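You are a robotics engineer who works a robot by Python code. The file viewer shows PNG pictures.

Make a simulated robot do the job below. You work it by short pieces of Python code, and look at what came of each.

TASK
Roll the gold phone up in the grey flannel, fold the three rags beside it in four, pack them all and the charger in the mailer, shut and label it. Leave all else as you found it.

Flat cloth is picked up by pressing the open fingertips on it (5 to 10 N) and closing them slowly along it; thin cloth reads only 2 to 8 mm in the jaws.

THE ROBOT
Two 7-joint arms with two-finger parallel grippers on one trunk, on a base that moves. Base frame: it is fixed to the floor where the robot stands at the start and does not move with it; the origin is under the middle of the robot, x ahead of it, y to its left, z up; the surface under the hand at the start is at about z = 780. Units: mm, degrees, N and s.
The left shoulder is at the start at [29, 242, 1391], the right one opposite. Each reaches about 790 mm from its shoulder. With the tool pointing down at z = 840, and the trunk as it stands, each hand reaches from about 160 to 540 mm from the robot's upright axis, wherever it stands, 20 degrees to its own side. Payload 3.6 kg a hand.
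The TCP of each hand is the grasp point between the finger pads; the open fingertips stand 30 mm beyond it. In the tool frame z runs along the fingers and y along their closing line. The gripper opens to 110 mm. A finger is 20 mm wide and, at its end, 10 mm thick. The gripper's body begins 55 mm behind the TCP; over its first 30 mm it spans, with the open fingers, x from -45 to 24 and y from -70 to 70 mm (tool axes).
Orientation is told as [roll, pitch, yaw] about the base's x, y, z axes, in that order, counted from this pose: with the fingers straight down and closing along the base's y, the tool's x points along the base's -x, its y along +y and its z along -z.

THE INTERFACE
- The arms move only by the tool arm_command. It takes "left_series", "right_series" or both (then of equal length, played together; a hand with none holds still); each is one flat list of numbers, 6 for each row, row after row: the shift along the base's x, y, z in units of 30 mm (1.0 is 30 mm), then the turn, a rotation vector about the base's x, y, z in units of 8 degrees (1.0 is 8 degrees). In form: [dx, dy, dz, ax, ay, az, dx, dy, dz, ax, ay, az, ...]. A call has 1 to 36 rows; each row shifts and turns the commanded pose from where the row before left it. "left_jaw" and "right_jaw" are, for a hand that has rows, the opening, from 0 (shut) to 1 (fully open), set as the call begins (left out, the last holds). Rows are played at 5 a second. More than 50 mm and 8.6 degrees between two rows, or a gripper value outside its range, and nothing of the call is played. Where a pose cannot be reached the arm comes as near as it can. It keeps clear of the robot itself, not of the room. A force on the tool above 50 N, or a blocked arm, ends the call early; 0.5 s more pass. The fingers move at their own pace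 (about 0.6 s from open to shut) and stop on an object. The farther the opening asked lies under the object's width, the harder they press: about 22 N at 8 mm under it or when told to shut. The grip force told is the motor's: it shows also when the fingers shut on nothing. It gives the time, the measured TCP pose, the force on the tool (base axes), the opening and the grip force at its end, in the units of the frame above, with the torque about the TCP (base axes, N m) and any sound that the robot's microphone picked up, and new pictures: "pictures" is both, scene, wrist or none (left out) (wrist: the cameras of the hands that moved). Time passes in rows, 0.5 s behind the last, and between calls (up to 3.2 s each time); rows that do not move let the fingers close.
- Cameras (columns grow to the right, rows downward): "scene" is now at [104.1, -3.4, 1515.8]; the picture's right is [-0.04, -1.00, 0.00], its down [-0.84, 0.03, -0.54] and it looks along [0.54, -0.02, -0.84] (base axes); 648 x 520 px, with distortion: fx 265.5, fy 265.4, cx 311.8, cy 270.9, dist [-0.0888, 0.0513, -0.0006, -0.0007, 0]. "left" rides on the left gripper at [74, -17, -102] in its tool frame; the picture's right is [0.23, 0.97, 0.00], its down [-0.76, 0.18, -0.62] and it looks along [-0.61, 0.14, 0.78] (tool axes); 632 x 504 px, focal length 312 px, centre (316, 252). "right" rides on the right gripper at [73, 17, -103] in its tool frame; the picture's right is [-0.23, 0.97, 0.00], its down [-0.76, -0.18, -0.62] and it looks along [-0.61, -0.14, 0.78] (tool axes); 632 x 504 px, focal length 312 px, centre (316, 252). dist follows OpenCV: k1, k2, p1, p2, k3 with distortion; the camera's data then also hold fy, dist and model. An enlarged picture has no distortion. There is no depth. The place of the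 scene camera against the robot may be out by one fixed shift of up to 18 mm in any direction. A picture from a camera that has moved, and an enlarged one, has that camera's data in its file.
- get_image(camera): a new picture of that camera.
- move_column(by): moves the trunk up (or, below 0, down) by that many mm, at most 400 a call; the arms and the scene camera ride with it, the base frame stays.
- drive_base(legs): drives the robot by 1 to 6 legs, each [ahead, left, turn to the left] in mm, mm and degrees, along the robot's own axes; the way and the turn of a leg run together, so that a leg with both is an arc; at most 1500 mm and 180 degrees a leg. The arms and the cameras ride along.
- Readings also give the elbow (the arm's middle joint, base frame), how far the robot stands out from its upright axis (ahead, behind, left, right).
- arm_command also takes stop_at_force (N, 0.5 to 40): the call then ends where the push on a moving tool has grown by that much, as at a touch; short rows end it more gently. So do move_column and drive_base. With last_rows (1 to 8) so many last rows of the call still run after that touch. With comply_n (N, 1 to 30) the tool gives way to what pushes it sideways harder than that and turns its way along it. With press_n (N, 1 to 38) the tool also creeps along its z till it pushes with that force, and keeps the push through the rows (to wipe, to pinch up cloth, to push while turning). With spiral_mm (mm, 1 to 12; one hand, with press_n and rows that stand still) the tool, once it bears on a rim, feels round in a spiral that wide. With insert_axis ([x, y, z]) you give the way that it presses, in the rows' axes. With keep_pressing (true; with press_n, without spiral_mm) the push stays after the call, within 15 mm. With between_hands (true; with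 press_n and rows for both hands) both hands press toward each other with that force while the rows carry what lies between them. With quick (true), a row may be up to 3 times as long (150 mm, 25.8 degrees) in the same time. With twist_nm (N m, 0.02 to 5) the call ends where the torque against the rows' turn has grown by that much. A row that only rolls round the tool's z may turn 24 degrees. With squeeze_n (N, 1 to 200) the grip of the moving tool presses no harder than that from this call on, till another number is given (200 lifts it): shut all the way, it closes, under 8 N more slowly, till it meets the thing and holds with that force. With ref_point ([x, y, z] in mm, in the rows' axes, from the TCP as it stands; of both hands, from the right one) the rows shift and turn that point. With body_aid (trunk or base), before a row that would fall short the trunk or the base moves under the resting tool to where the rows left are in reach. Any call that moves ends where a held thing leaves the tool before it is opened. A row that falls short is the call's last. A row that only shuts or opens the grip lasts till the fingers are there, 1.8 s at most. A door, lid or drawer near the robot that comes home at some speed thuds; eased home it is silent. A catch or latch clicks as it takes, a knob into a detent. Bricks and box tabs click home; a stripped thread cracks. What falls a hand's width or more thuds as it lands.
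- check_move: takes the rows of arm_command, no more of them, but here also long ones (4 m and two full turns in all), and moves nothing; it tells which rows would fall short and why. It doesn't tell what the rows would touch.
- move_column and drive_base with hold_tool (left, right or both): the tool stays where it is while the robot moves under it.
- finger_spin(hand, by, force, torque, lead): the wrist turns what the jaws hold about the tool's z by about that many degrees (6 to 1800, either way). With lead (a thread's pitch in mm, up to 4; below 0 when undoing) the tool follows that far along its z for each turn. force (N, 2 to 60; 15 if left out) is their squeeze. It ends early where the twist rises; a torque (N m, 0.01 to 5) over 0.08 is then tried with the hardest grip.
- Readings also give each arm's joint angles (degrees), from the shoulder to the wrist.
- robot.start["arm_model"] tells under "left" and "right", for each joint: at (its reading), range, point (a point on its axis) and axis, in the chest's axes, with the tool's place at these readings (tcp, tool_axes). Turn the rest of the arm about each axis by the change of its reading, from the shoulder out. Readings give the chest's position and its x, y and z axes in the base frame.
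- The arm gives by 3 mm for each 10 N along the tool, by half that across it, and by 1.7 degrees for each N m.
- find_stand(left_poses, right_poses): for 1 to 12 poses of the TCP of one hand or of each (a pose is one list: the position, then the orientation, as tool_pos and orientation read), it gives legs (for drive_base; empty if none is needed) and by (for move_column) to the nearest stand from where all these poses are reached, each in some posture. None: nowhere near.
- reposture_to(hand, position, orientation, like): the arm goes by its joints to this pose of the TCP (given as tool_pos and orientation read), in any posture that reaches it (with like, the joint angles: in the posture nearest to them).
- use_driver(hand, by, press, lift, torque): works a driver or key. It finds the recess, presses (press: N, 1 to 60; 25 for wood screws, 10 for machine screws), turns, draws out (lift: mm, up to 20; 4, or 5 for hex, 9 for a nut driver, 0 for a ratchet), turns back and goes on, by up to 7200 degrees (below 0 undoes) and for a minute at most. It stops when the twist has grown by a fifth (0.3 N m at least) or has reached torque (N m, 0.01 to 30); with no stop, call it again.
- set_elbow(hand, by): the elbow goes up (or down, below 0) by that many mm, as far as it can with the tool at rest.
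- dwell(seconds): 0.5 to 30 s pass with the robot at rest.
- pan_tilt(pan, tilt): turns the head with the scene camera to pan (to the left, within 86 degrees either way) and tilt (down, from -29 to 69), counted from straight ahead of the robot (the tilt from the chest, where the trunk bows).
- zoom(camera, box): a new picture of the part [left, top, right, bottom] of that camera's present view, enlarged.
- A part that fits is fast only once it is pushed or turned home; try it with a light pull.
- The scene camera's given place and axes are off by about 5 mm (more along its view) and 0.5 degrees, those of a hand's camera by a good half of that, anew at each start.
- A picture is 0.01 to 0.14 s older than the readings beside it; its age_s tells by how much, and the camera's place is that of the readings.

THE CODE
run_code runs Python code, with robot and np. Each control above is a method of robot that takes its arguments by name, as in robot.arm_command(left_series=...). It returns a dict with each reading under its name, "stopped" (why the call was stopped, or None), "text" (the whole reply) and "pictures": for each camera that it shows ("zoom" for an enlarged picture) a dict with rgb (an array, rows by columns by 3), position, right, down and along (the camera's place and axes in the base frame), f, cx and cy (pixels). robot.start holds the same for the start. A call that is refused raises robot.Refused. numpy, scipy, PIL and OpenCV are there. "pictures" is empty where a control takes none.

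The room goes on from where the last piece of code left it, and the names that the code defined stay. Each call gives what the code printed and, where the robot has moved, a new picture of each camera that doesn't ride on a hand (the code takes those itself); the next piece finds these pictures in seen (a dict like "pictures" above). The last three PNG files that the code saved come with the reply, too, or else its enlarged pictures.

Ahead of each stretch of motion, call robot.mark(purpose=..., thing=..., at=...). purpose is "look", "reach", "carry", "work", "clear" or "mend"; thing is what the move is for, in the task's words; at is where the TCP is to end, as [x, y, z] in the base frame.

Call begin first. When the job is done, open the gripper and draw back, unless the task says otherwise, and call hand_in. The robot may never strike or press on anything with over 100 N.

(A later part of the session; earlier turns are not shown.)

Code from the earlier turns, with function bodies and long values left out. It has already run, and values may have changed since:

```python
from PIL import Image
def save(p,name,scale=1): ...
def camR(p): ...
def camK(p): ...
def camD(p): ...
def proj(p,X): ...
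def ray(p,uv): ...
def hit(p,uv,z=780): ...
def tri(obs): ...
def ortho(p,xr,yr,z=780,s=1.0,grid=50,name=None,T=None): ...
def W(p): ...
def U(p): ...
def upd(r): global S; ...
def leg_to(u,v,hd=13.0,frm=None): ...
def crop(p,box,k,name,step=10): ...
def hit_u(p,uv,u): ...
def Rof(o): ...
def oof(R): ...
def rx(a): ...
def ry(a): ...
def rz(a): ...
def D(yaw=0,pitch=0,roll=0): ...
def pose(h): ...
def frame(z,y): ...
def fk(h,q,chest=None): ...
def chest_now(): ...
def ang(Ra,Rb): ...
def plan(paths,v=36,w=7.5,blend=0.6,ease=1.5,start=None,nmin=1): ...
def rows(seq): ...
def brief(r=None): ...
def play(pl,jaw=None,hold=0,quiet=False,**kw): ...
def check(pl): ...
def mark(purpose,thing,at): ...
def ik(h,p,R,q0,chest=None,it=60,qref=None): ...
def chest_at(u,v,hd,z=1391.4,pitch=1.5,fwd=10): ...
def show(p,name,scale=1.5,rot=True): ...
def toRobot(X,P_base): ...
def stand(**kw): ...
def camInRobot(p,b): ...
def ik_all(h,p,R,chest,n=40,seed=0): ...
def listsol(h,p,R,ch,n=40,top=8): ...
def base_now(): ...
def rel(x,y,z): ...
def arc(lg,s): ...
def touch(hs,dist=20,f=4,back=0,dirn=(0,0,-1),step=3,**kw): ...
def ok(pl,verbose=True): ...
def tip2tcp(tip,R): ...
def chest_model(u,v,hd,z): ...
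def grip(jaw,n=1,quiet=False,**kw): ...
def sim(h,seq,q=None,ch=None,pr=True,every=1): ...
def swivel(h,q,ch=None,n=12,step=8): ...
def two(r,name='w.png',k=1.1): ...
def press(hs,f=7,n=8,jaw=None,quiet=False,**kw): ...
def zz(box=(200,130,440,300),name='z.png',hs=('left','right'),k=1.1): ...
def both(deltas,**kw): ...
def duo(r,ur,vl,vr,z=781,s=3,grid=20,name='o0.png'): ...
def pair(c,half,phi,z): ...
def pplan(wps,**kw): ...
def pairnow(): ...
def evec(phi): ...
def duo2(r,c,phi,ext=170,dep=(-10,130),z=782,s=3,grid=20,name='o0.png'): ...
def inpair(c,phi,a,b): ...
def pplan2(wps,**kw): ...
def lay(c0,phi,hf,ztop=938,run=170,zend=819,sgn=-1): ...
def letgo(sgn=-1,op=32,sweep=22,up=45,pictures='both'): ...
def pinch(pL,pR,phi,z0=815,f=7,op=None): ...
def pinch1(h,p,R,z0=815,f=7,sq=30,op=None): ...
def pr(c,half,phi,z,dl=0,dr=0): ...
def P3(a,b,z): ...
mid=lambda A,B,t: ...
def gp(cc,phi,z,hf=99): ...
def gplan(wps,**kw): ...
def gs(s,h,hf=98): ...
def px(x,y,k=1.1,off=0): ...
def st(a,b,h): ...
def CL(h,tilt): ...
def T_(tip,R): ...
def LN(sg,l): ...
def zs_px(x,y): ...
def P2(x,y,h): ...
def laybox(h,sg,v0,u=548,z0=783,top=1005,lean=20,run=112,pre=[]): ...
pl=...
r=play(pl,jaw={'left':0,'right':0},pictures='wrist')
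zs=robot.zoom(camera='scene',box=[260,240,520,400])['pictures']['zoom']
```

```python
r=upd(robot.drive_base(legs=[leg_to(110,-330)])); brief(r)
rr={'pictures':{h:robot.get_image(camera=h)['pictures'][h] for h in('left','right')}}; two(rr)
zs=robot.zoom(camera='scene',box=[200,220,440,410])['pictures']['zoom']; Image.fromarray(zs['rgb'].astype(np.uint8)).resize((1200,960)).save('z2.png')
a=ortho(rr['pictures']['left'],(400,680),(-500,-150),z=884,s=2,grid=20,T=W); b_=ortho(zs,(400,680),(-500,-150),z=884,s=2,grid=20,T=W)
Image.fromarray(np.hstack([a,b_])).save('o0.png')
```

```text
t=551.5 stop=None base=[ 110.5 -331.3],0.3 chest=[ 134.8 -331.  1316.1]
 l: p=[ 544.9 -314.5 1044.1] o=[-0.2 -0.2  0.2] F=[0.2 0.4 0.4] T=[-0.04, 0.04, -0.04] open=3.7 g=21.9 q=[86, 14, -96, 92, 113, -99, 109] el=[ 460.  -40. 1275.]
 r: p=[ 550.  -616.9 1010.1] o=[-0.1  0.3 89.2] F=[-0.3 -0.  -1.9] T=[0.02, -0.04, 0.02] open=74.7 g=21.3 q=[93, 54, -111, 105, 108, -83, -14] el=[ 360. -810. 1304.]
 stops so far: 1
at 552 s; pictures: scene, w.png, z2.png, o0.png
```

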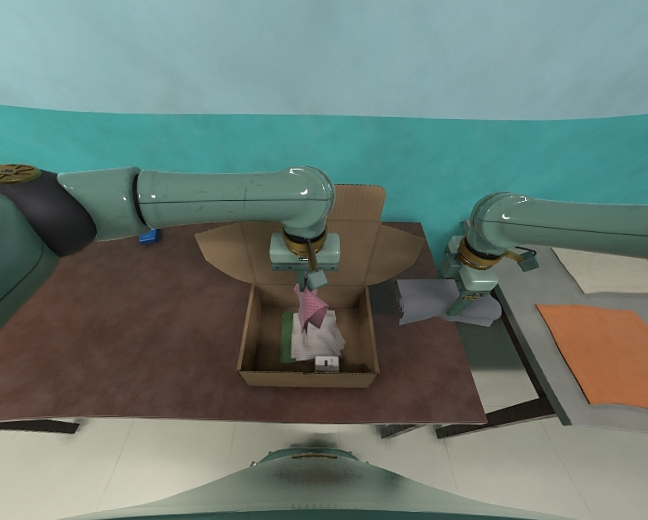

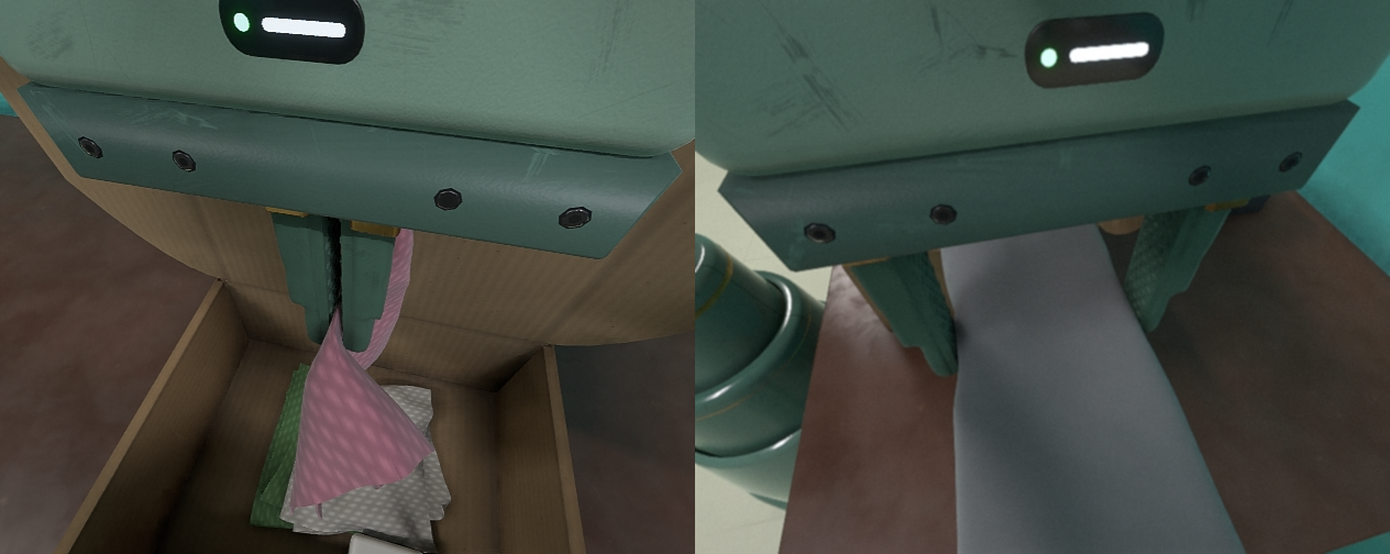

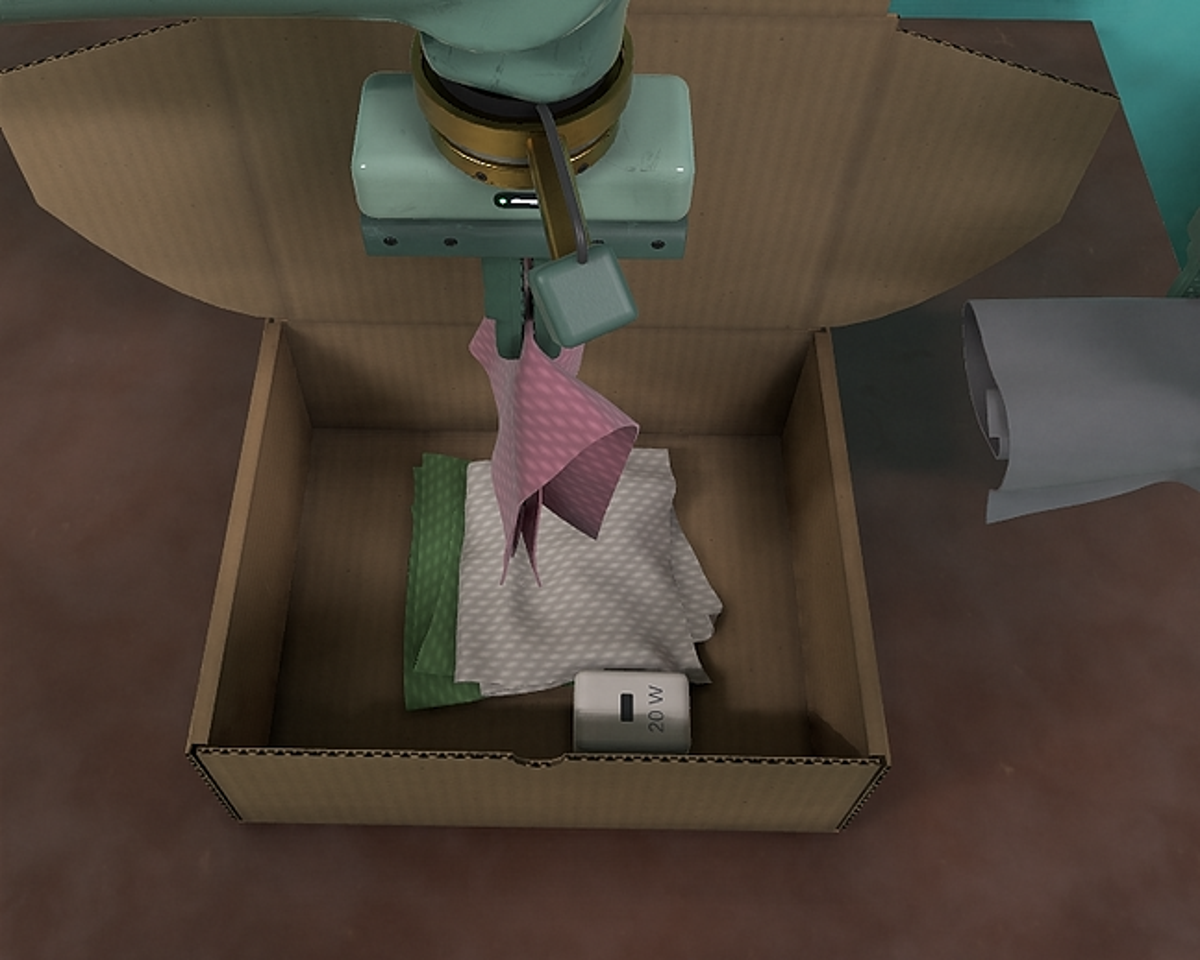

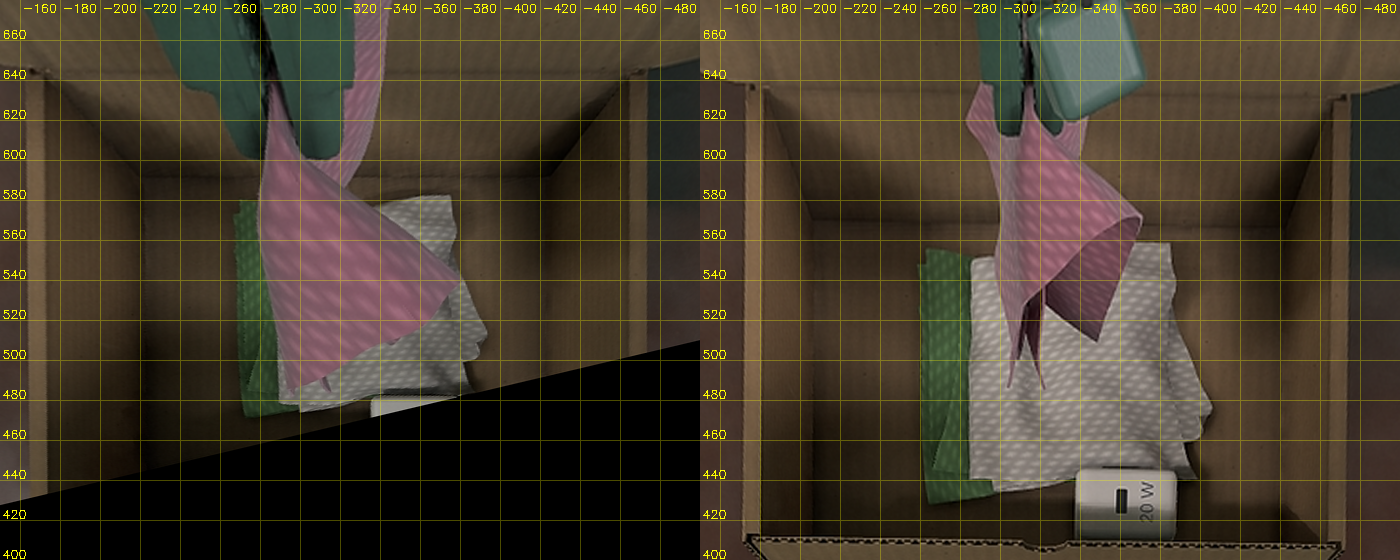

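```python
W_=[(0,190,0),(0,124,0),(10,100,4),(34,79,9),(70,50,15),(112,22,20)]
pl=plan({'left':[T_([552,-398+s,800+hh],LN(-1,l)) for s,hh,l in W_]},v=[32,30,18,18,18,16],blend=0.45); assert ok(pl)
mark('carry','pink rag',pl['left'][-1][0])
r=play(pl,jaw={'left':0},pictures='wrist'); two(r)
zs=robot.zoom(camera='scene',box=[230,270,400,405])['pictures']['zoom']; Image.fromarray(zs['rgb'].astype(np.uint8)).resize((1100,880)).save('z2.png')
```

```text
t=556.5 stop=None base=[ 110.5 -331.3],0.2 chest=[ 134.7 -331.8 1316.2]
 l: p=[ 551.9 -276.   851. ] o=[-20.1   0.1   0. ] F=[ 0.4 -0.4  0.4] T=[0.09, 0.02, -0.03] open=3.7 g=22.2 q=[58, 23, -91, 77, 90, -62, 70] el=[ 397.    6. 1143.]
 r: p=[ 550.2 -617.6 1010.1] o=[-0.1  0.3 89.2] F=[-0.2 -0.1 -2. ] T=[0.02, -0.05, 0.02] open=74.7 g=21.2 q=[93, 54, -111, 105, 108, -83, -14] el=[ 360. -810. 1304.]
 left joints allow a turn about the tool's z of: [240.0, -100.0] | stops so far: 1
at 557 s; pictures: scene, w.png, z2.png
```

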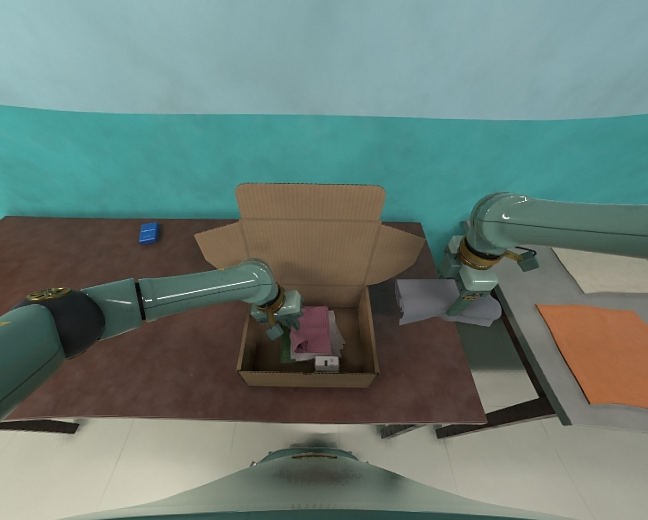

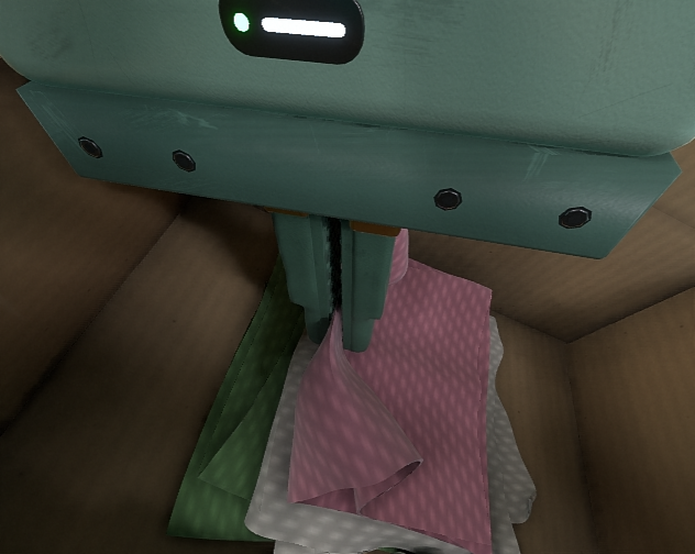

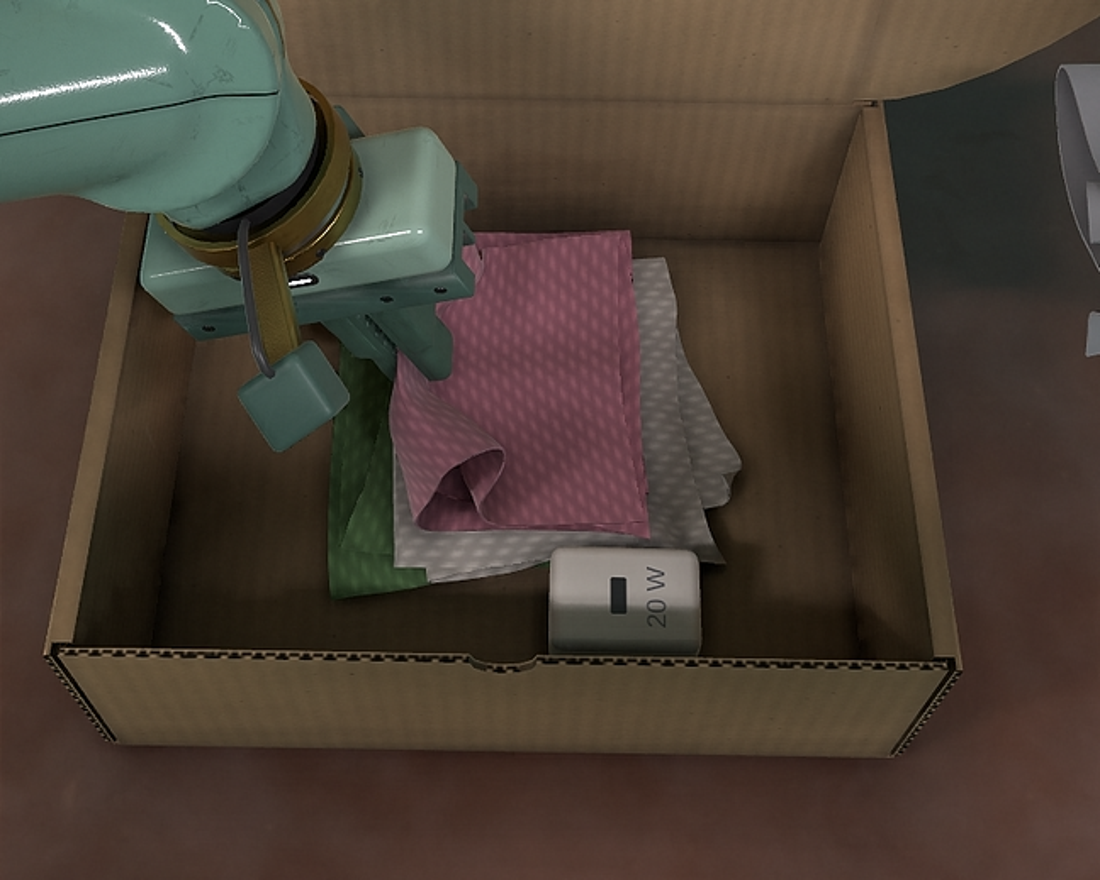

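```python
pl=plan({'left':[T_([552,-240,824],LN(-1,0)),T_([552,-236,895],D(0)),T_([520,-110,960],D(0)),T_([480,20,970],D(0))],
         'right':[([549,-612,1010],D(89)),([545,-590,1008],D(89)),([540,-470,1004],D(89)),([548,-322,985],D(89))]},v=[10,24,34,30],w=5,blend=0.35); assert ok(pl)
mark('carry','rolled phone',(548,-322,985))
r=play(pl,jaw={'left':34,'right':0},pictures='wrist'); two(r)
zs=robot.zoom(camera='scene',box=[220,250,410,405])['pictures']['zoom']; Image.fromarray(zs['rgb'].astype(np.uint8)).resize((1100,880)).save('z2.png')
```

```text
t=560.5 stop=None base=[ 110.5 -331.3],0.2 chest=[ 134.6 -331.  1316.9]
 l: p=[480.1  20.1 999.6] o=[-0.1  0.  -0.2] F=[0.2 0.1 0.5] T=[-0.0, 0.04, -0.01] open=33.7 g=0.0 q=[77, 72, -96, 116, 101, -87, 72] el=[ 269.  199. 1279.]
 r: p=[ 548.3 -321.4  984.5] o=[-0.1 -0.2 89.1] F=[-0.1  0.  -2. ] T=[0.01, -0.0, 0.01] open=74.7 g=21.9 q=[87, 7, -108, 84, 110, -84, 14] el=[ 465. -582. 1272.]
 left joints allow a turn about the tool's z of: [240.0, -100.0] | right joints allow a turn about the tool's z of: [180.0, -190.0] | stops so far: 1
at 561 s; pictures: scene, w.png, z2.png
```

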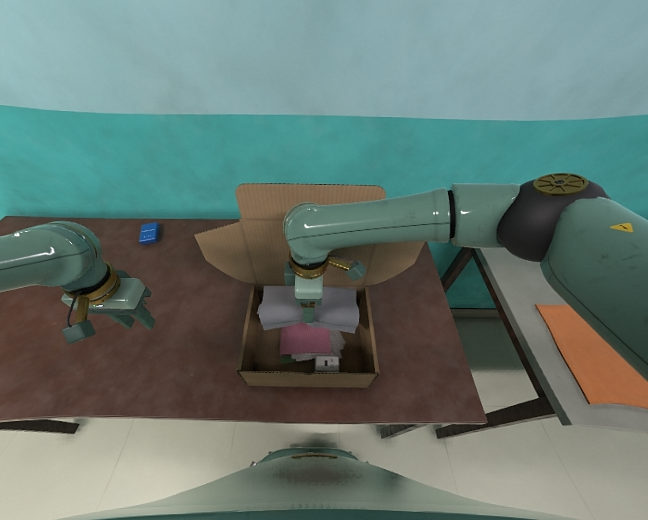

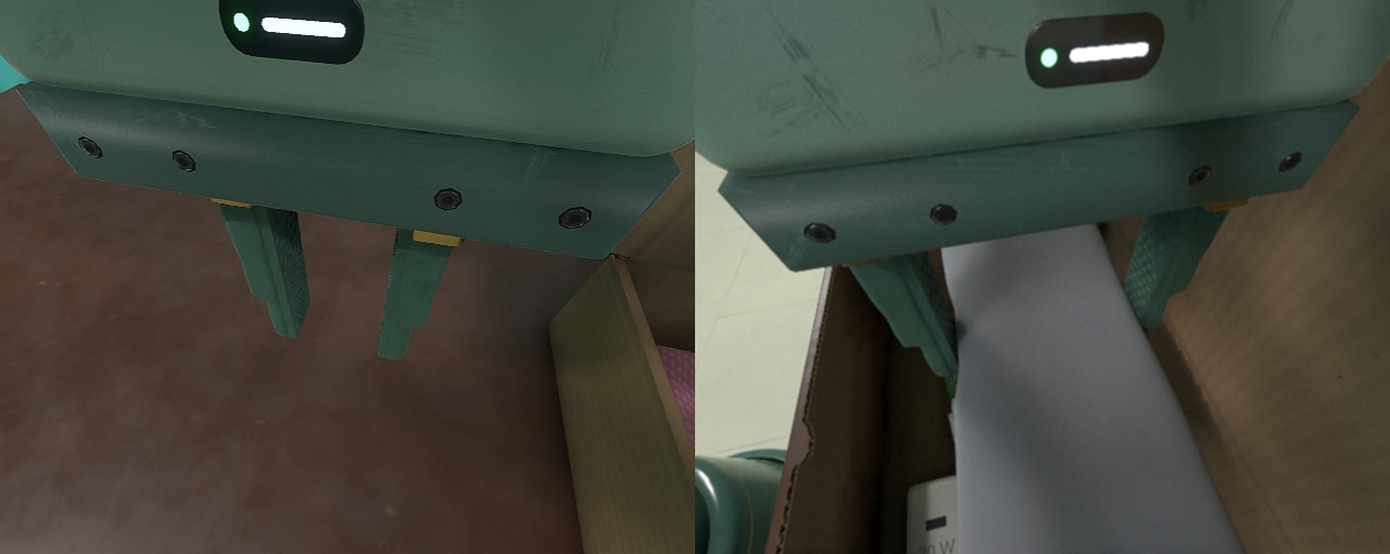

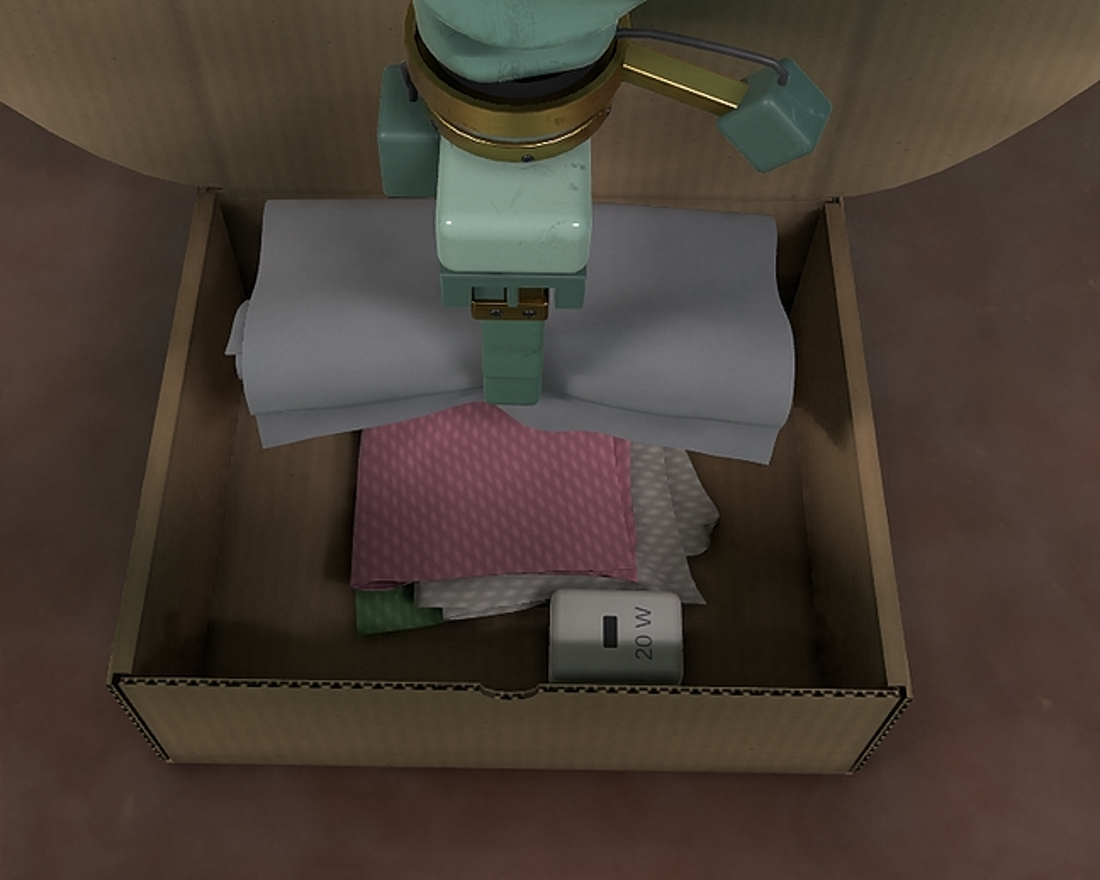

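```python
pl=plan({'right':[T_([578,-322,905],D(89,-14)),T_([584,-322,872],D(89,-15)),T_([568,-322,850],D(89,-10)),T_([546,-322,828],D(89,-2))]},v=[24,18,12,10],w=4,blend=0.4); assert ok(pl)
mark('carry','rolled phone',(542,-322,842))
play(pl,jaw={'right':0},quiet=True)
r=touch('right',30,f=3.5,dirn=(-0.22,0,-1),step=4,pictures='wrist'); two(r)
zs=robot.zoom(camera='scene',box=[220,250,410,405])['pictures']['zoom']; Image.fromarray(zs['rgb'].astype(np.uint8)).resize((1100,880)).save('z2.png')
```

```text
t=565.7 stop=stopped in row 8 (right hand): the force on the tool changed by as much as was asked; the commanded pose now lies on the row's line, as far along as the tool got base=[ 110.5 -331.3],0.2 chest=[ 134.2 -331.  1317.1]
 l: p=[480.   19.8 999.6] o=[ 0.   0.  -0.2] F=[0.2 0.1 0.6] T=[-0.0, 0.04, -0.01] open=33.7 g=0.1 q=[77, 72, -96, 116, 101, -87, 72] el=[ 270.  198. 1279.]
 r: p=[ 540.2 -321.7  835.8] o=[-1.9  0.  88.8] F=[-0.1 -0.2 -0.8] T=[0.01, 0.01, 0.0] open=74.7 g=22.1 q=[69, 1, -113, 64, 93, -70, 4] el=[ 435. -548. 1177.]
 right joints allow a turn about the tool's z of: [170.0, -170.0] | stops so far: 1 | stopped in row 8 (right hand): the force on the tool changed by as much as was asked; the commanded pose now lies on the row's line, as far along as the tool got
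at 566 s; pictures: scene, w.png, z2.png
```

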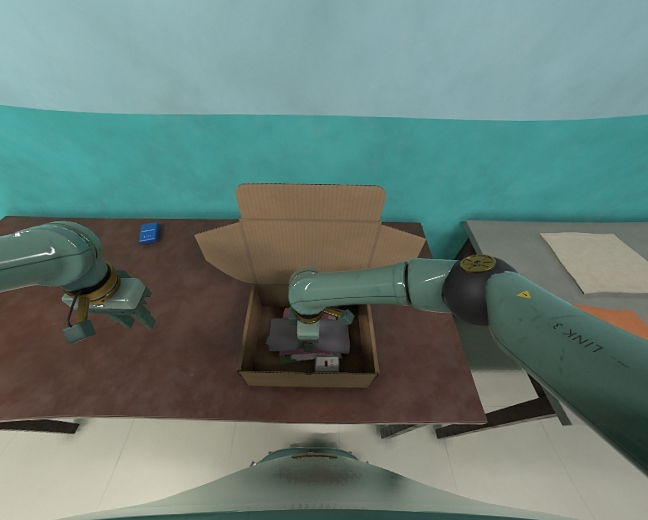

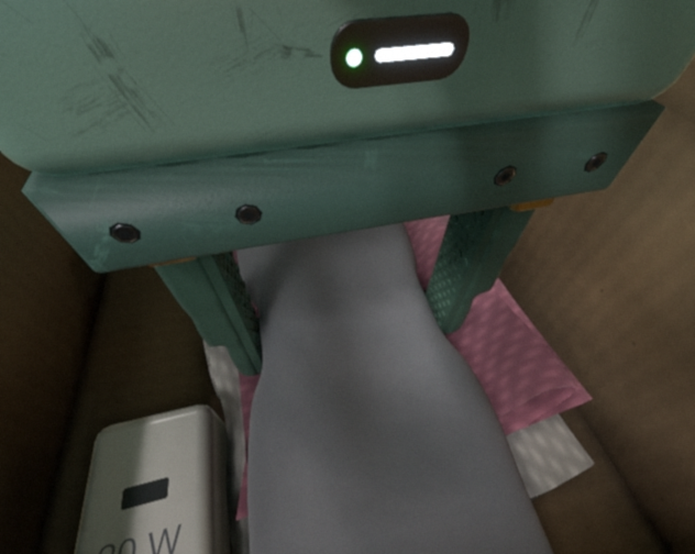

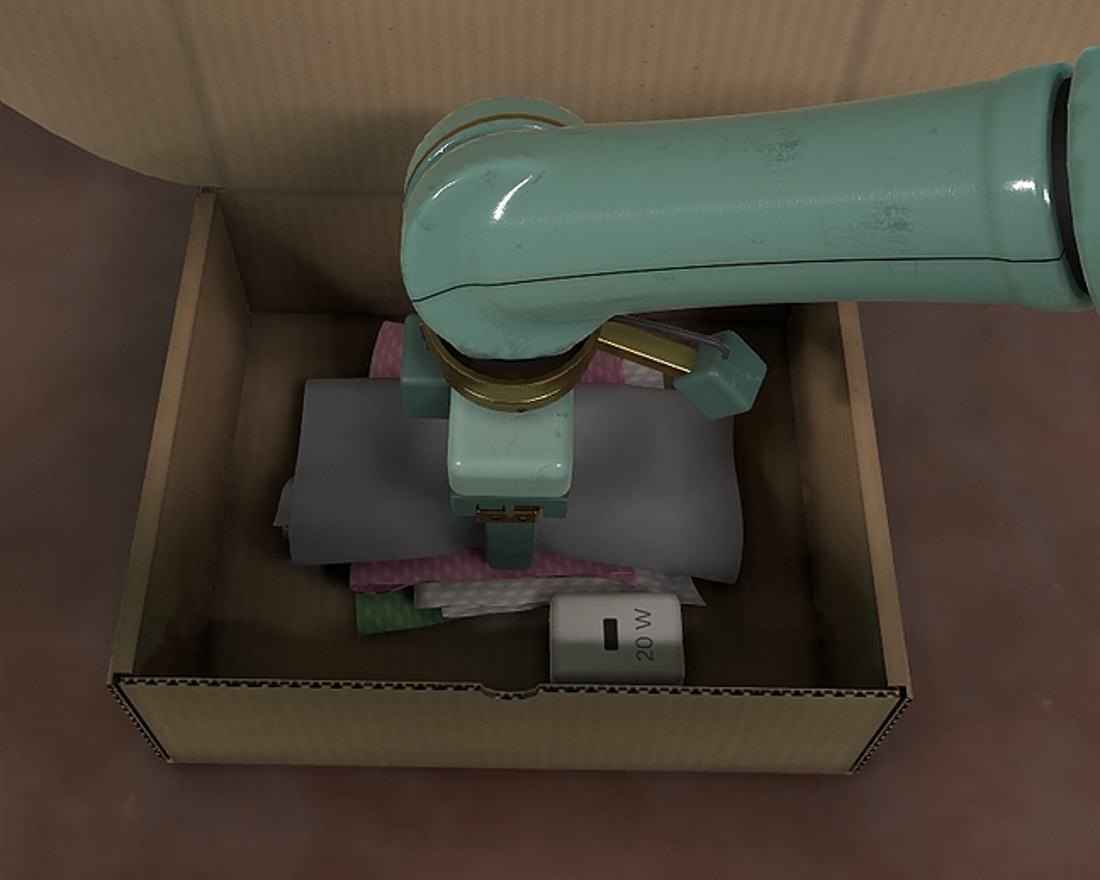

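```python
p,R=pose('right')
pl=plan({'right':[(p+[0,0,2],R),(p+[-4,0,95],R),([520,-460,975],D(70)),([500,-640,1000],D(30))]},v=[1.2,26,36,36],blend=0.35); assert ok(pl)
mark('clear','rolled phone',(500,-640,1000))
r=play(pl,jaw={'right':98},pictures='wrist')
rr={'pictures':{'right':r['pictures']['right'],'left':robot.get_image(camera='left')['pictures']['left']}}; two(rr)
zs=robot.zoom(camera='scene',box=[180,175,440,400])['pictures']['zoom']; Image.fromarray(zs['rgb'].astype(np.uint8)).resize((1296,1040),Image.LANCZOS).save('z2.png')
```

```text
t=569.8 stop=None base=[ 110.5 -331.3],0.3 chest=[ 134.4 -331.  1316.9]
 l: p=[480.1  19.9 999.6] o=[ 0.   0.  -0.2] F=[0.5 0.2 0.5] T=[-0.02, 0.06, -0.01] open=33.7 g=0.0 q=[77, 72, -96, 116, 101, -87, 72] el=[ 270.  198. 1279.]
 r: p=[ 499.2 -640.8 1000.1] o=[-0.1  0.1 29.8] F=[0.1 0.2 0. ] T=[-0.01, 0.02, 0.01] open=97.7 g=0.0 q=[96, 63, -118, 115, 102, -79, 47] el=[ 323. -837. 1310.]
 right joints allow a turn about the tool's z of: [130.0, -220.0] | stops so far: 1
at 570 s; pictures: scene, w.png, z2.png
```

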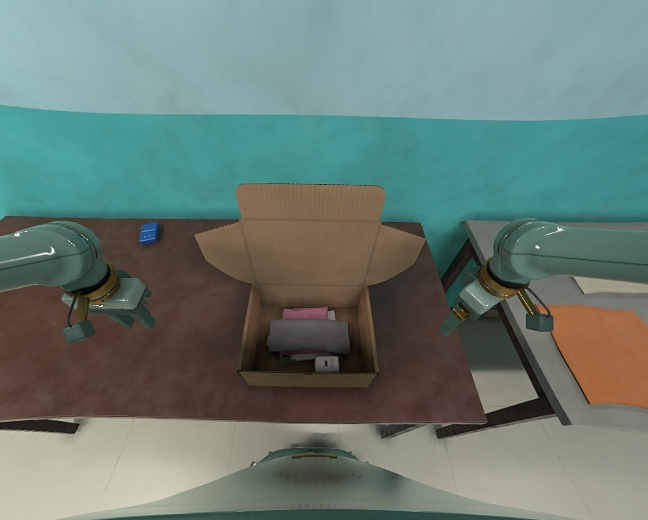

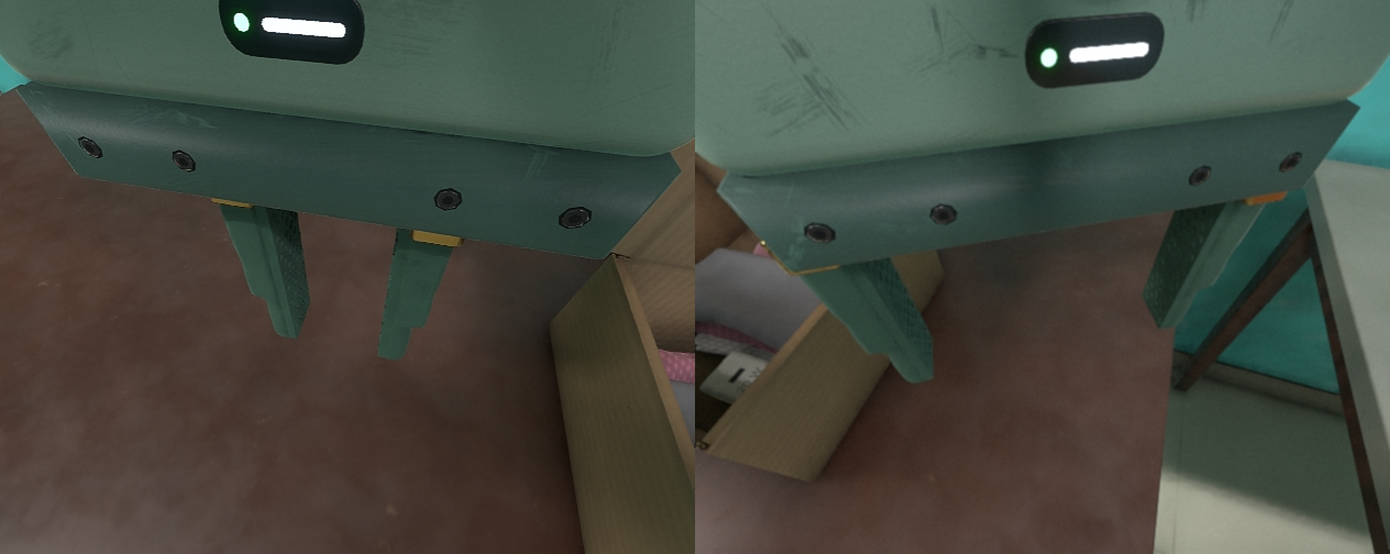

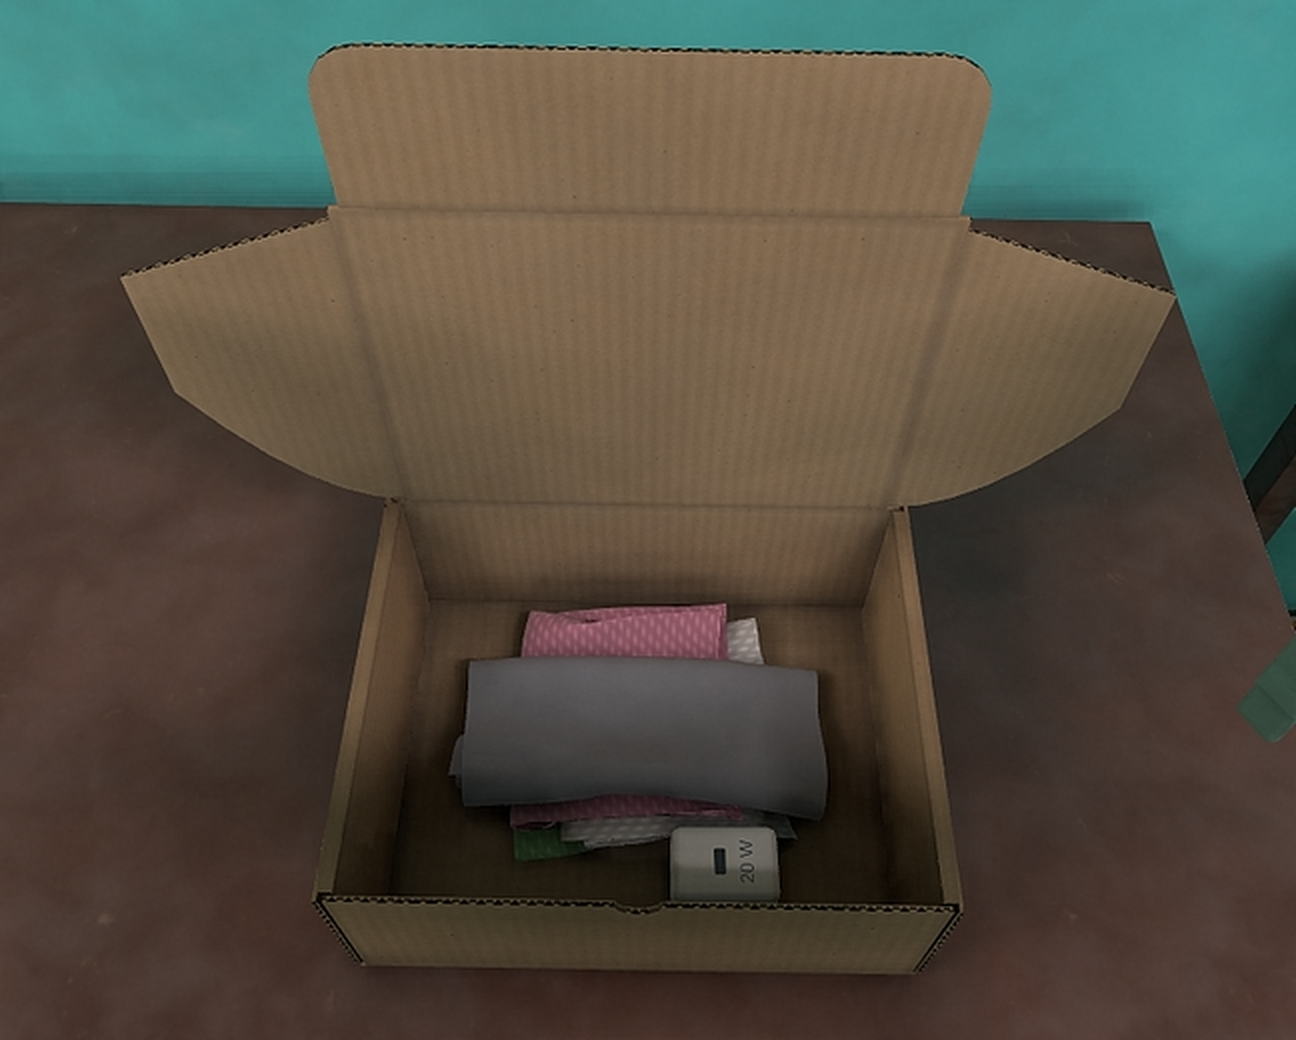

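```python
Z=lambda x,y: np.array([[x/2,y/2]])
zs0=zs
hl=U(hit(zs,Z(407,501),884))[0]; hr=U(hit(zs,Z(893,507),884))[0]; print('hinge (flap crease feet)',hl,hr,np.linalg.norm(hl-hr))
for n_,(x,y) in {'FL in':(331,893),'FR in':(944,905),'FL out':(315,896),'FR out':(962,908),'BL in':(401,500),'BR in':(895,508),'BL out':(386,499),'BR out':(910,508),'front mid inner':(560,898)}.items(): print(n_,U(hit(zs,Z(x,y),884))[0])
for n_,(x,y) in {'FLbot':(361,965),'FRbot':(915,973),'BLfloor':(428,600),'BRfloor':(863,606)}.items(): print(n_,U(hit(zs,Z(x,y),781 if 'bot' in n_ else 784))[0])
pts={'crease L':(342,208),'crease R':(958,217),'lid cornerL':(329,207),'lid cornerR':(970,217),'tuck top L':(345,45),'tuck top R':(955,55),'tuck side L':(309,80),'tuck side R':(992,90),'tuck foot L':(337,205),'tuck foot R':(962,215),'flapL root':(328,221),'flapL tip':(121,276),'flapL low':(175,392),'flapL mid':(280,458),'flapR root':(970,231),'flapR tip':(1176,294),'flapR low':(1120,408)}
for uu in (625,635,645):
    print(uu); 
    for k,(x,y) in pts.items(): print('   ',k,hit_u(zs,Z(x,y),uu)[0])
```

```text
hinge (flap crease feet) [ 635.4 -185.6  884. ] [ 632.1 -466.9  884. ] 281.33612722314643
FL in [ 413.  -179.6  884. ]
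FR in [ 408.5 -463.7  884. ]
FL out [ 411.6 -172.4  884. ]
FR out [ 407.2 -471.8  884. ]
BL in [ 636.1 -182.   884. ]
BR in [ 631.4 -468.   884. ]
BL out [ 636.8 -173.2  884. ]
BR out [ 631.5 -476.6  884. ]
front mid inner [ 411.1 -286.1  884. ]
FLbot [ 407.5 -174.3  781. ]
FRbot [ 404.5 -467.5  781. ]
BLfloor [ 628.1 -183.6  784. ]
BRfloor [ 624.6 -462.6  784. ]
625
    crease L [ 625.  -197.3 1113.6]
    crease R [ 625.  -458.1 1109.5]
    lid cornerL [ 625.  -191.9 1114.2]
    lid cornerR [ 625.  -463.2 1109.5]
    tuck top L [ 625.  -214.7 1192.1]
    tuck top R [ 625.  -441.2 1188.4]
    tuck side L [ 625.  -197.9 1176.9]
    tuck side R [ 625.  -458.4 1173. ]
    tuck foot L [ 625.  -195.5 1115.3]
    tuck foot R [ 625.  -459.6 1110.6]
    flapL root [ 625.  -189.8 1106.4]
    flapL tip [ 625.   -89.7 1073.7]
    flapL low [625.  -88.4 993.4]
    flapL mid [ 625.  -127.6  938.7]
    flapR root [ 625.  -464.9 1101.6]
    flapR tip [ 625.  -566.3 1064. ]
    flapR low [ 625.  -565.9  982.7]
635
    crease L [ 635.  -193.8 1105. ]
    crease R [ 635.  -461.4 1100.7]
    lid cornerL [ 635.  -188.3 1105.5]
    lid cornerR [ 635.  -466.6 1100.7]
    tuck top L [ 635.  -211.7 1185.4]
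    tuck top R [ 635.  -444.  1181.6]
    tuck side L [ 635.  -194.4 1169.8]
    tuck side R [ 635.  -461.7 1165.9]
    tuck foot L [ 635.  -192.  1106.7]
    tuck foot R [ 635.  -462.9 1101.8]
    flapL root [ 635.  -186.2 1097.6]
    flapL tip [ 635.   -83.5 1064. ]
    flapL low [635.  -82.1 981.6]
    flapL mid [ 635.  -122.3  925.5]
    flapR root [ 635.  -468.3 1092.6]
    flapR tip [ 635.  -572.4 1054. ]
    flapR low [ 635.  -572.   970.7]
645
    crease L [ 645.  -190.4 1096.3]
    crease R [ 645.  -464.7 1091.9]
    lid cornerL [ 645.  -184.7 1096.9]
    lid cornerR [ 645.  -470.1 1091.9]
    tuck top L [ 645.  -208.7 1178.8]
    tuck top R [ 645.  -446.9 1174.9]
    tuck side L [ 645.  -191.  1162.8]
    tuck side R [ 645.  -465.  1158.8]
    tuck foot L [ 645.  -188.5 1098. ]
    tuck foot R [ 645.  -466.3 1093.1]
    flapL root [ 645.  -182.5 1088.7]
    flapL tip [ 645.   -77.3 1054.3]
    flapL low [645.  -75.9 969.8]
    flapL mid [ 645.  -117.1  912.3]
    flapR root [ 645.  -471.8 1083.6]
    flapR tip [ 645.  -578.5 1044.1]
    flapR low [ 645.  -578.1  958.6]
at 570 s; pictures: none, as the robot has not moved
```

```python
BY=-0.9
CR={'left':np.array([642.,-181,884]),'right':np.array([639.,-467,884])}
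def flap_pose(h,beta,theta=0,s=150,w=72,off=0):
    "tip on the side flap: beta fold of the flap, theta lid's turn from upright"
    sg=1 if h=='left' else -1
    M=rz(BY)@ry(-theta)@rz(sg*beta)
    tip=CR[h]+M@[off,sg*w,s]; R=M@D(-sg*90)
    return T_(tip,R)
pl=plan({'left':[([540,-20,1090],D(-45)),flap_pose('left',0,s=208)],'right':[([545,-625,1090],D(60)),flap_pose('right',0,s=208)]},v=32)
print(ok(pl))
tst=plan({h:[flap_pose(h,0,s=208),flap_pose(h,0)]+[flap_pose(h,b) for b in (30,60,90,110,95)]+[flap_pose(h,95,t) for t in (20,35,52)] for h in('left','right')},v=49,w=8.5,blend=0,ease=0.1)
print(len(tst['left']))
for h in('left','right'): sim(h,tst[h],every=4)
if ok(pl):
    mark('reach','mailer side flaps',flap_pose('right',0)[0])
    r=play(pl,jaw={'left':30,'right':30},pictures='wrist'); two(r)
```

```text
True
34
[ 495.    8. 1011.] [ 79.  69. -95. 115. 104. -90.  65.] 0 el [ 285.  192. 1279.]
[ 555.  -40. 1056.] [  84.   57.  -91.  105.  114. -100.   37.] 0 el [ 346.  156. 1285.]
[ 616.  -88. 1102.] [  88.   43.  -86.   91.  121. -109.    7.] 0 el [ 399.  104. 1294.]
[ 633. -112. 1064.] [  83.   37.  -85.   84.  115. -106.   -2.] 0 el [ 414.   77. 1269.]
[ 596. -129. 1064.] [  86.   40.  -91.   95.  116. -102.   38.] 0 el [ 408.   89. 1283.]
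[ 575. -163. 1064.] [ 90.  37. -97.  99. 116. -98.  78.] 0 el [ 418.   76. 1297.]
[ 574. -204. 1064.] [  94.   30. -102.   97.  117.  -94.  114.] 0 el [ 437.   44. 1312.]
[ 517. -185. 1031.] [  88.   40. -106.  124.   83.  -90.  121.] 0 el [ 407.   91. 1284.]
[ 456. -184.  938.] [  63.   36. -122.  128.   24. -112.  156.] 0 el [ 373.   76. 1167.]
[ 512. -632. 1011.] [  97.   60. -117.  113.  105.  -80.   42.] 0 el [ 334. -830. 1314.]
[ 563. -594. 1056.] [ 100.   51. -112.  104.  115.  -87.   21.] 0 el [ 374. -796. 1331.]
[ 615. -556. 1102.] [ 101.   41. -106.   91.  124.  -95.   -1.] 0 el [ 409. -753. 1344.]
[ 628. -536. 1064.] [  96.   36. -106.   86.  120.  -91.   -4.] 0 el [ 425. -731. 1322.]
[ 591. -518. 1064.] [ 101.   36. -112.   96.  119.  -85.   36.] 0 el [ 421. -735. 1342.]
[ 571. -483. 1064.] [ 105.   31. -118.  100.  120.  -80.   75.] 0 el [ 432. -712. 1362.]
[ 572. -441. 1064.] [ 109.   23. -122.   97.  123.  -74.  109.] 0 el [ 446. -670. 1380.]
[ 514. -459. 1031.] [ 109.   27. -130.  123.   81.  -69.  130.] 0 el [ 437. -695. 1376.]
[ 453. -458.  938.] [  68.   28. -129.  127.   36. -121.  170.] 0 el [ 407. -696. 1178.]
t=573.0 stop=None base=[ 110.5 -331.3],0.2 chest=[ 134.6 -331.4 1316.1]
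 l: p=[ 643.  -109.6 1121.9] o=[  0.    0.  -90.9] F=[0.2 0.3 0.6] T=[-0.02, 0.03, -0.01] open=29.6 g=0.0 q=[88, 36, -82, 82, 124, -115, -7] el=[ 419.   74. 1295.]
 r: p=[ 638.8 -538.2 1121.7] o=[ 0.5  0.1 89.6] F=[-0.3  0.1  0. ] T=[-0.02, -0.04, 0.0] open=30.3 g=0.0 q=[102, 35, -104, 84, 129, -99, -12] el=[ 425. -728. 1349.]
 left joints allow a turn about the tool's z of: [190.0, -210.0] | right joints allow a turn about the tool's z of: [200.0, -190.0] | stops so far: 1
at 573 s; pictures: scene, w.png
```

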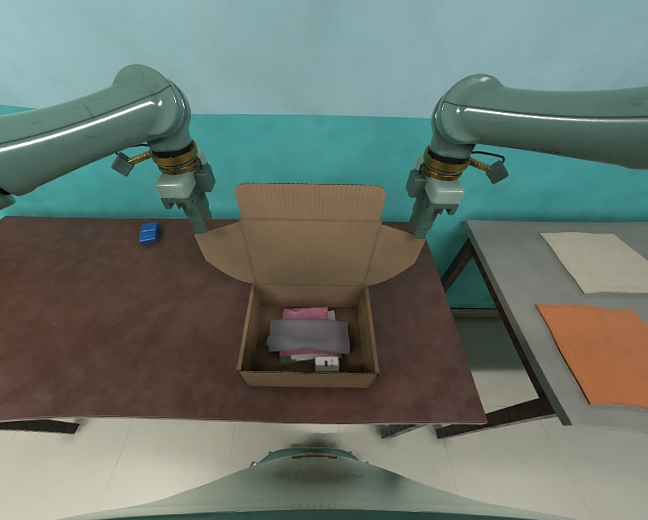

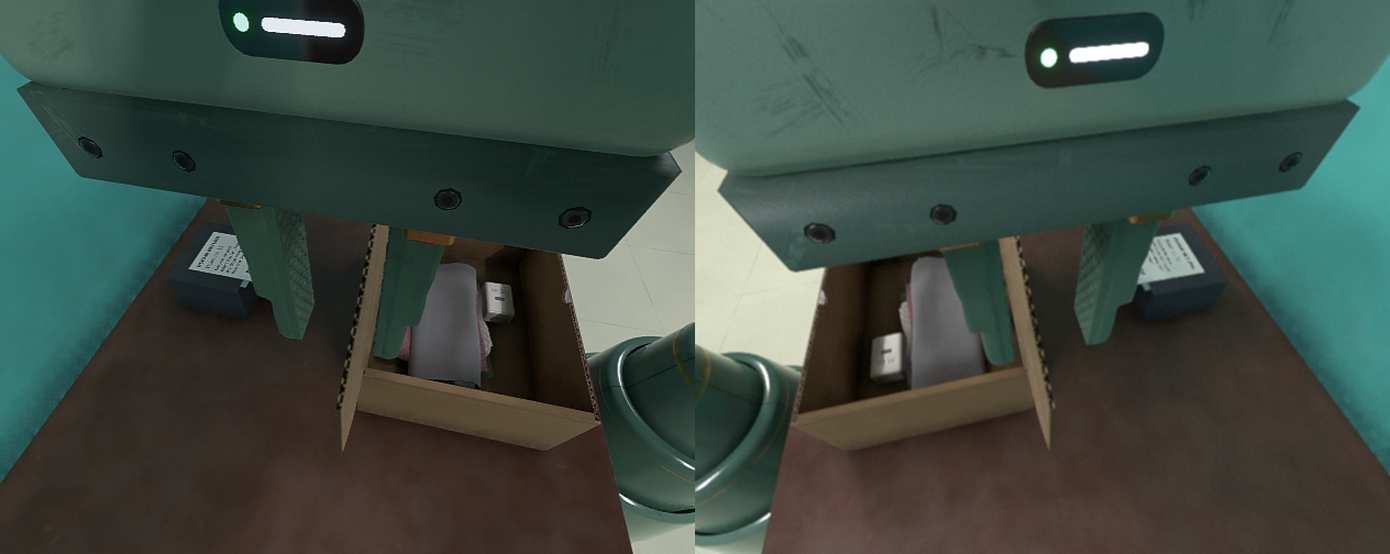

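```python
pl_,pr_=r['pictures']['left'],r['pictures']['right']
def hit_v(p,uv,v):
    d=U(ray(p,uv)); o=U(p['position']); t=(v-o[1])/d[:,1]; return o+d*t[:,None]
print('L tip',U(hit(pl_,P2(338,407,'l'),1062)),'low',U(hit(pl_,P2(343,450,'l'),979)),'root',U(hit(pl_,P2(373,228,'l'),1090)))
print('R tip',U(hit(pr_,P2(1054,403,'r'),1060)),'low',U(hit(pr_,P2(1049,448,'r'),977)),'root',U(hit(pr_,P2(1016,238,'r'),1088)))
for n_,a,b in [('FL outer top',(601,413),(822,262)),]: pass
print('L FLtop out',U(hit(pl_,P2(601,413,'l'),884)),'BL top out',U(hit(pl_,P2(364,377,'l'),884)))
print('R FRtop out',U(hit(pr_,P2(793,427,'r'),884)),'BR top out',U(hit(pr_,P2(1027,376,'r'),884)))
zl=robot.zoom(camera='left',box=[380,200,500,310])['pictures']['zoom']; zr=robot.zoom(camera='right',box=[135,200,255,310])['pictures']['zoom']
ZL0,ZR0=zl,zr
Image.fromarray(np.hstack([zl['rgb'][::-1,::-1],zr['rgb'][::-1,::-1]]).astype(np.uint8)).save('z.png')
```

```text
L tip [[ 642.7  -86.8 1062. ]] low [[641.  -86.2 979. ]] root [[ 643.3 -178.6 1090. ]]
R tip [[ 637.6 -561.3 1060. ]] low [[ 635.7 -563.   977. ]] root [[ 637.3 -477.8 1088. ]]
L FLtop out [[ 410.9 -189.3  884. ]] BL top out [[ 639.9 -176.4  884. ]]
R FRtop out [[ 412.2 -470.3  884. ]] BR top out [[ 636.4 -473.8  884. ]]
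at 573 s; pictures: z.png
```

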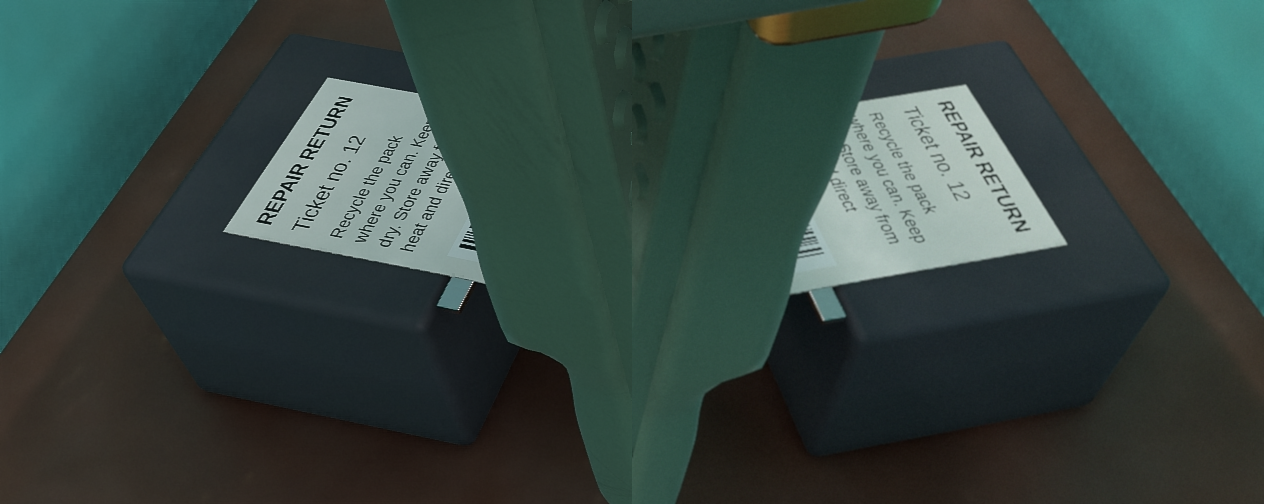

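```python
Q=lambda x,y,off=0: np.array([[631-(x-off),503-y]],float)
for n_,a,b in [('label far-left',(224,232),(965,85)),('label far-right',(327,78),(1067,245))]:
    X,e_=tri([(zl,Q(*a)),(zr,Q(*b,632))]); print(n_,U(X),e_)
zt=U(X)[2]
print('bar L',U(hit(zl,Q(457,309),zt)),U(hit(zl,Q(438,306),zt)),'bar R',U(hit(zr,Q(823,321,632),zt)),U(hit(zr,Q(845,317,632),zt)))
print('base near L',U(hit(zl,Q(472,445),781)),'near R',U(hit(zr,Q(815,455,632),781)))
HS=('left','right')
pl=plan({h:[flap_pose(h,0,s=150)] for h in HS},v=20); assert ok(pl)
play(pl,jaw={'left':22,'right':22},quiet=True)
mark('work','mailer side flaps',flap_pose('right',60)[0])
pl=plan({h:[flap_pose(h,b) for b in range(10,61,10)] for h in HS},v=14,w=7,blend=0.2); assert ok(pl)
r=play(pl,jaw={'left':14,'right':14},pictures='wrist',hold=2); two(r)
```

```text
label far-left [ 912.  -293.6  851.8] [0.6, 0.6]
label far-right [ 910.7 -370.2  851.1] [1.5, 1.5]
bar L [[ 823.  -280.4  851.1]] [[ 829.5 -280.3  851.1]] bar R [[ 816.5 -380.5  851.1]] [[ 824.  -380.7  851.1]]
base near L [[ 830.3 -269.9  781. ]] near R [[ 826.1 -391.1  781. ]]
t=577.3 stop=None base=[ 110.5 -331.3],0.2 chest=[ 134.5 -331.3 1316.8]
 l: p=[ 579.9 -143.2 1064.5] o=[  0.3  -0.3 -30.6] F=[1.4 3.5 1.6] T=[0.15, 0.01, -0.06] open=14.8 g=3.1 q=[87, 40, -93, 99, 115, -101, 60] el=[ 409.   89. 1287.]
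 r: p=[ 575.9 -503.1 1063.6] o=[-0.2 -0.1 28.9] F=[ 0.3 -3.2  0. ] T=[-0.08, -0.12, 0.07] open=14.4 g=2.5 q=[104, 35, -116, 100, 119, -82, 57] el=[ 424. -728. 1355.]
 left_mean force: [-0.09, 4.08, 1.43] | right_mean force: [1.23, -3.78, 1.21] | left joints allow a turn about the tool's z of: [260.0, -130.0] | right joints allow a turn about the tool's z of: [130.0, -240.0] | stops so far: 1
at 577 s; pictures: scene, w.png
```

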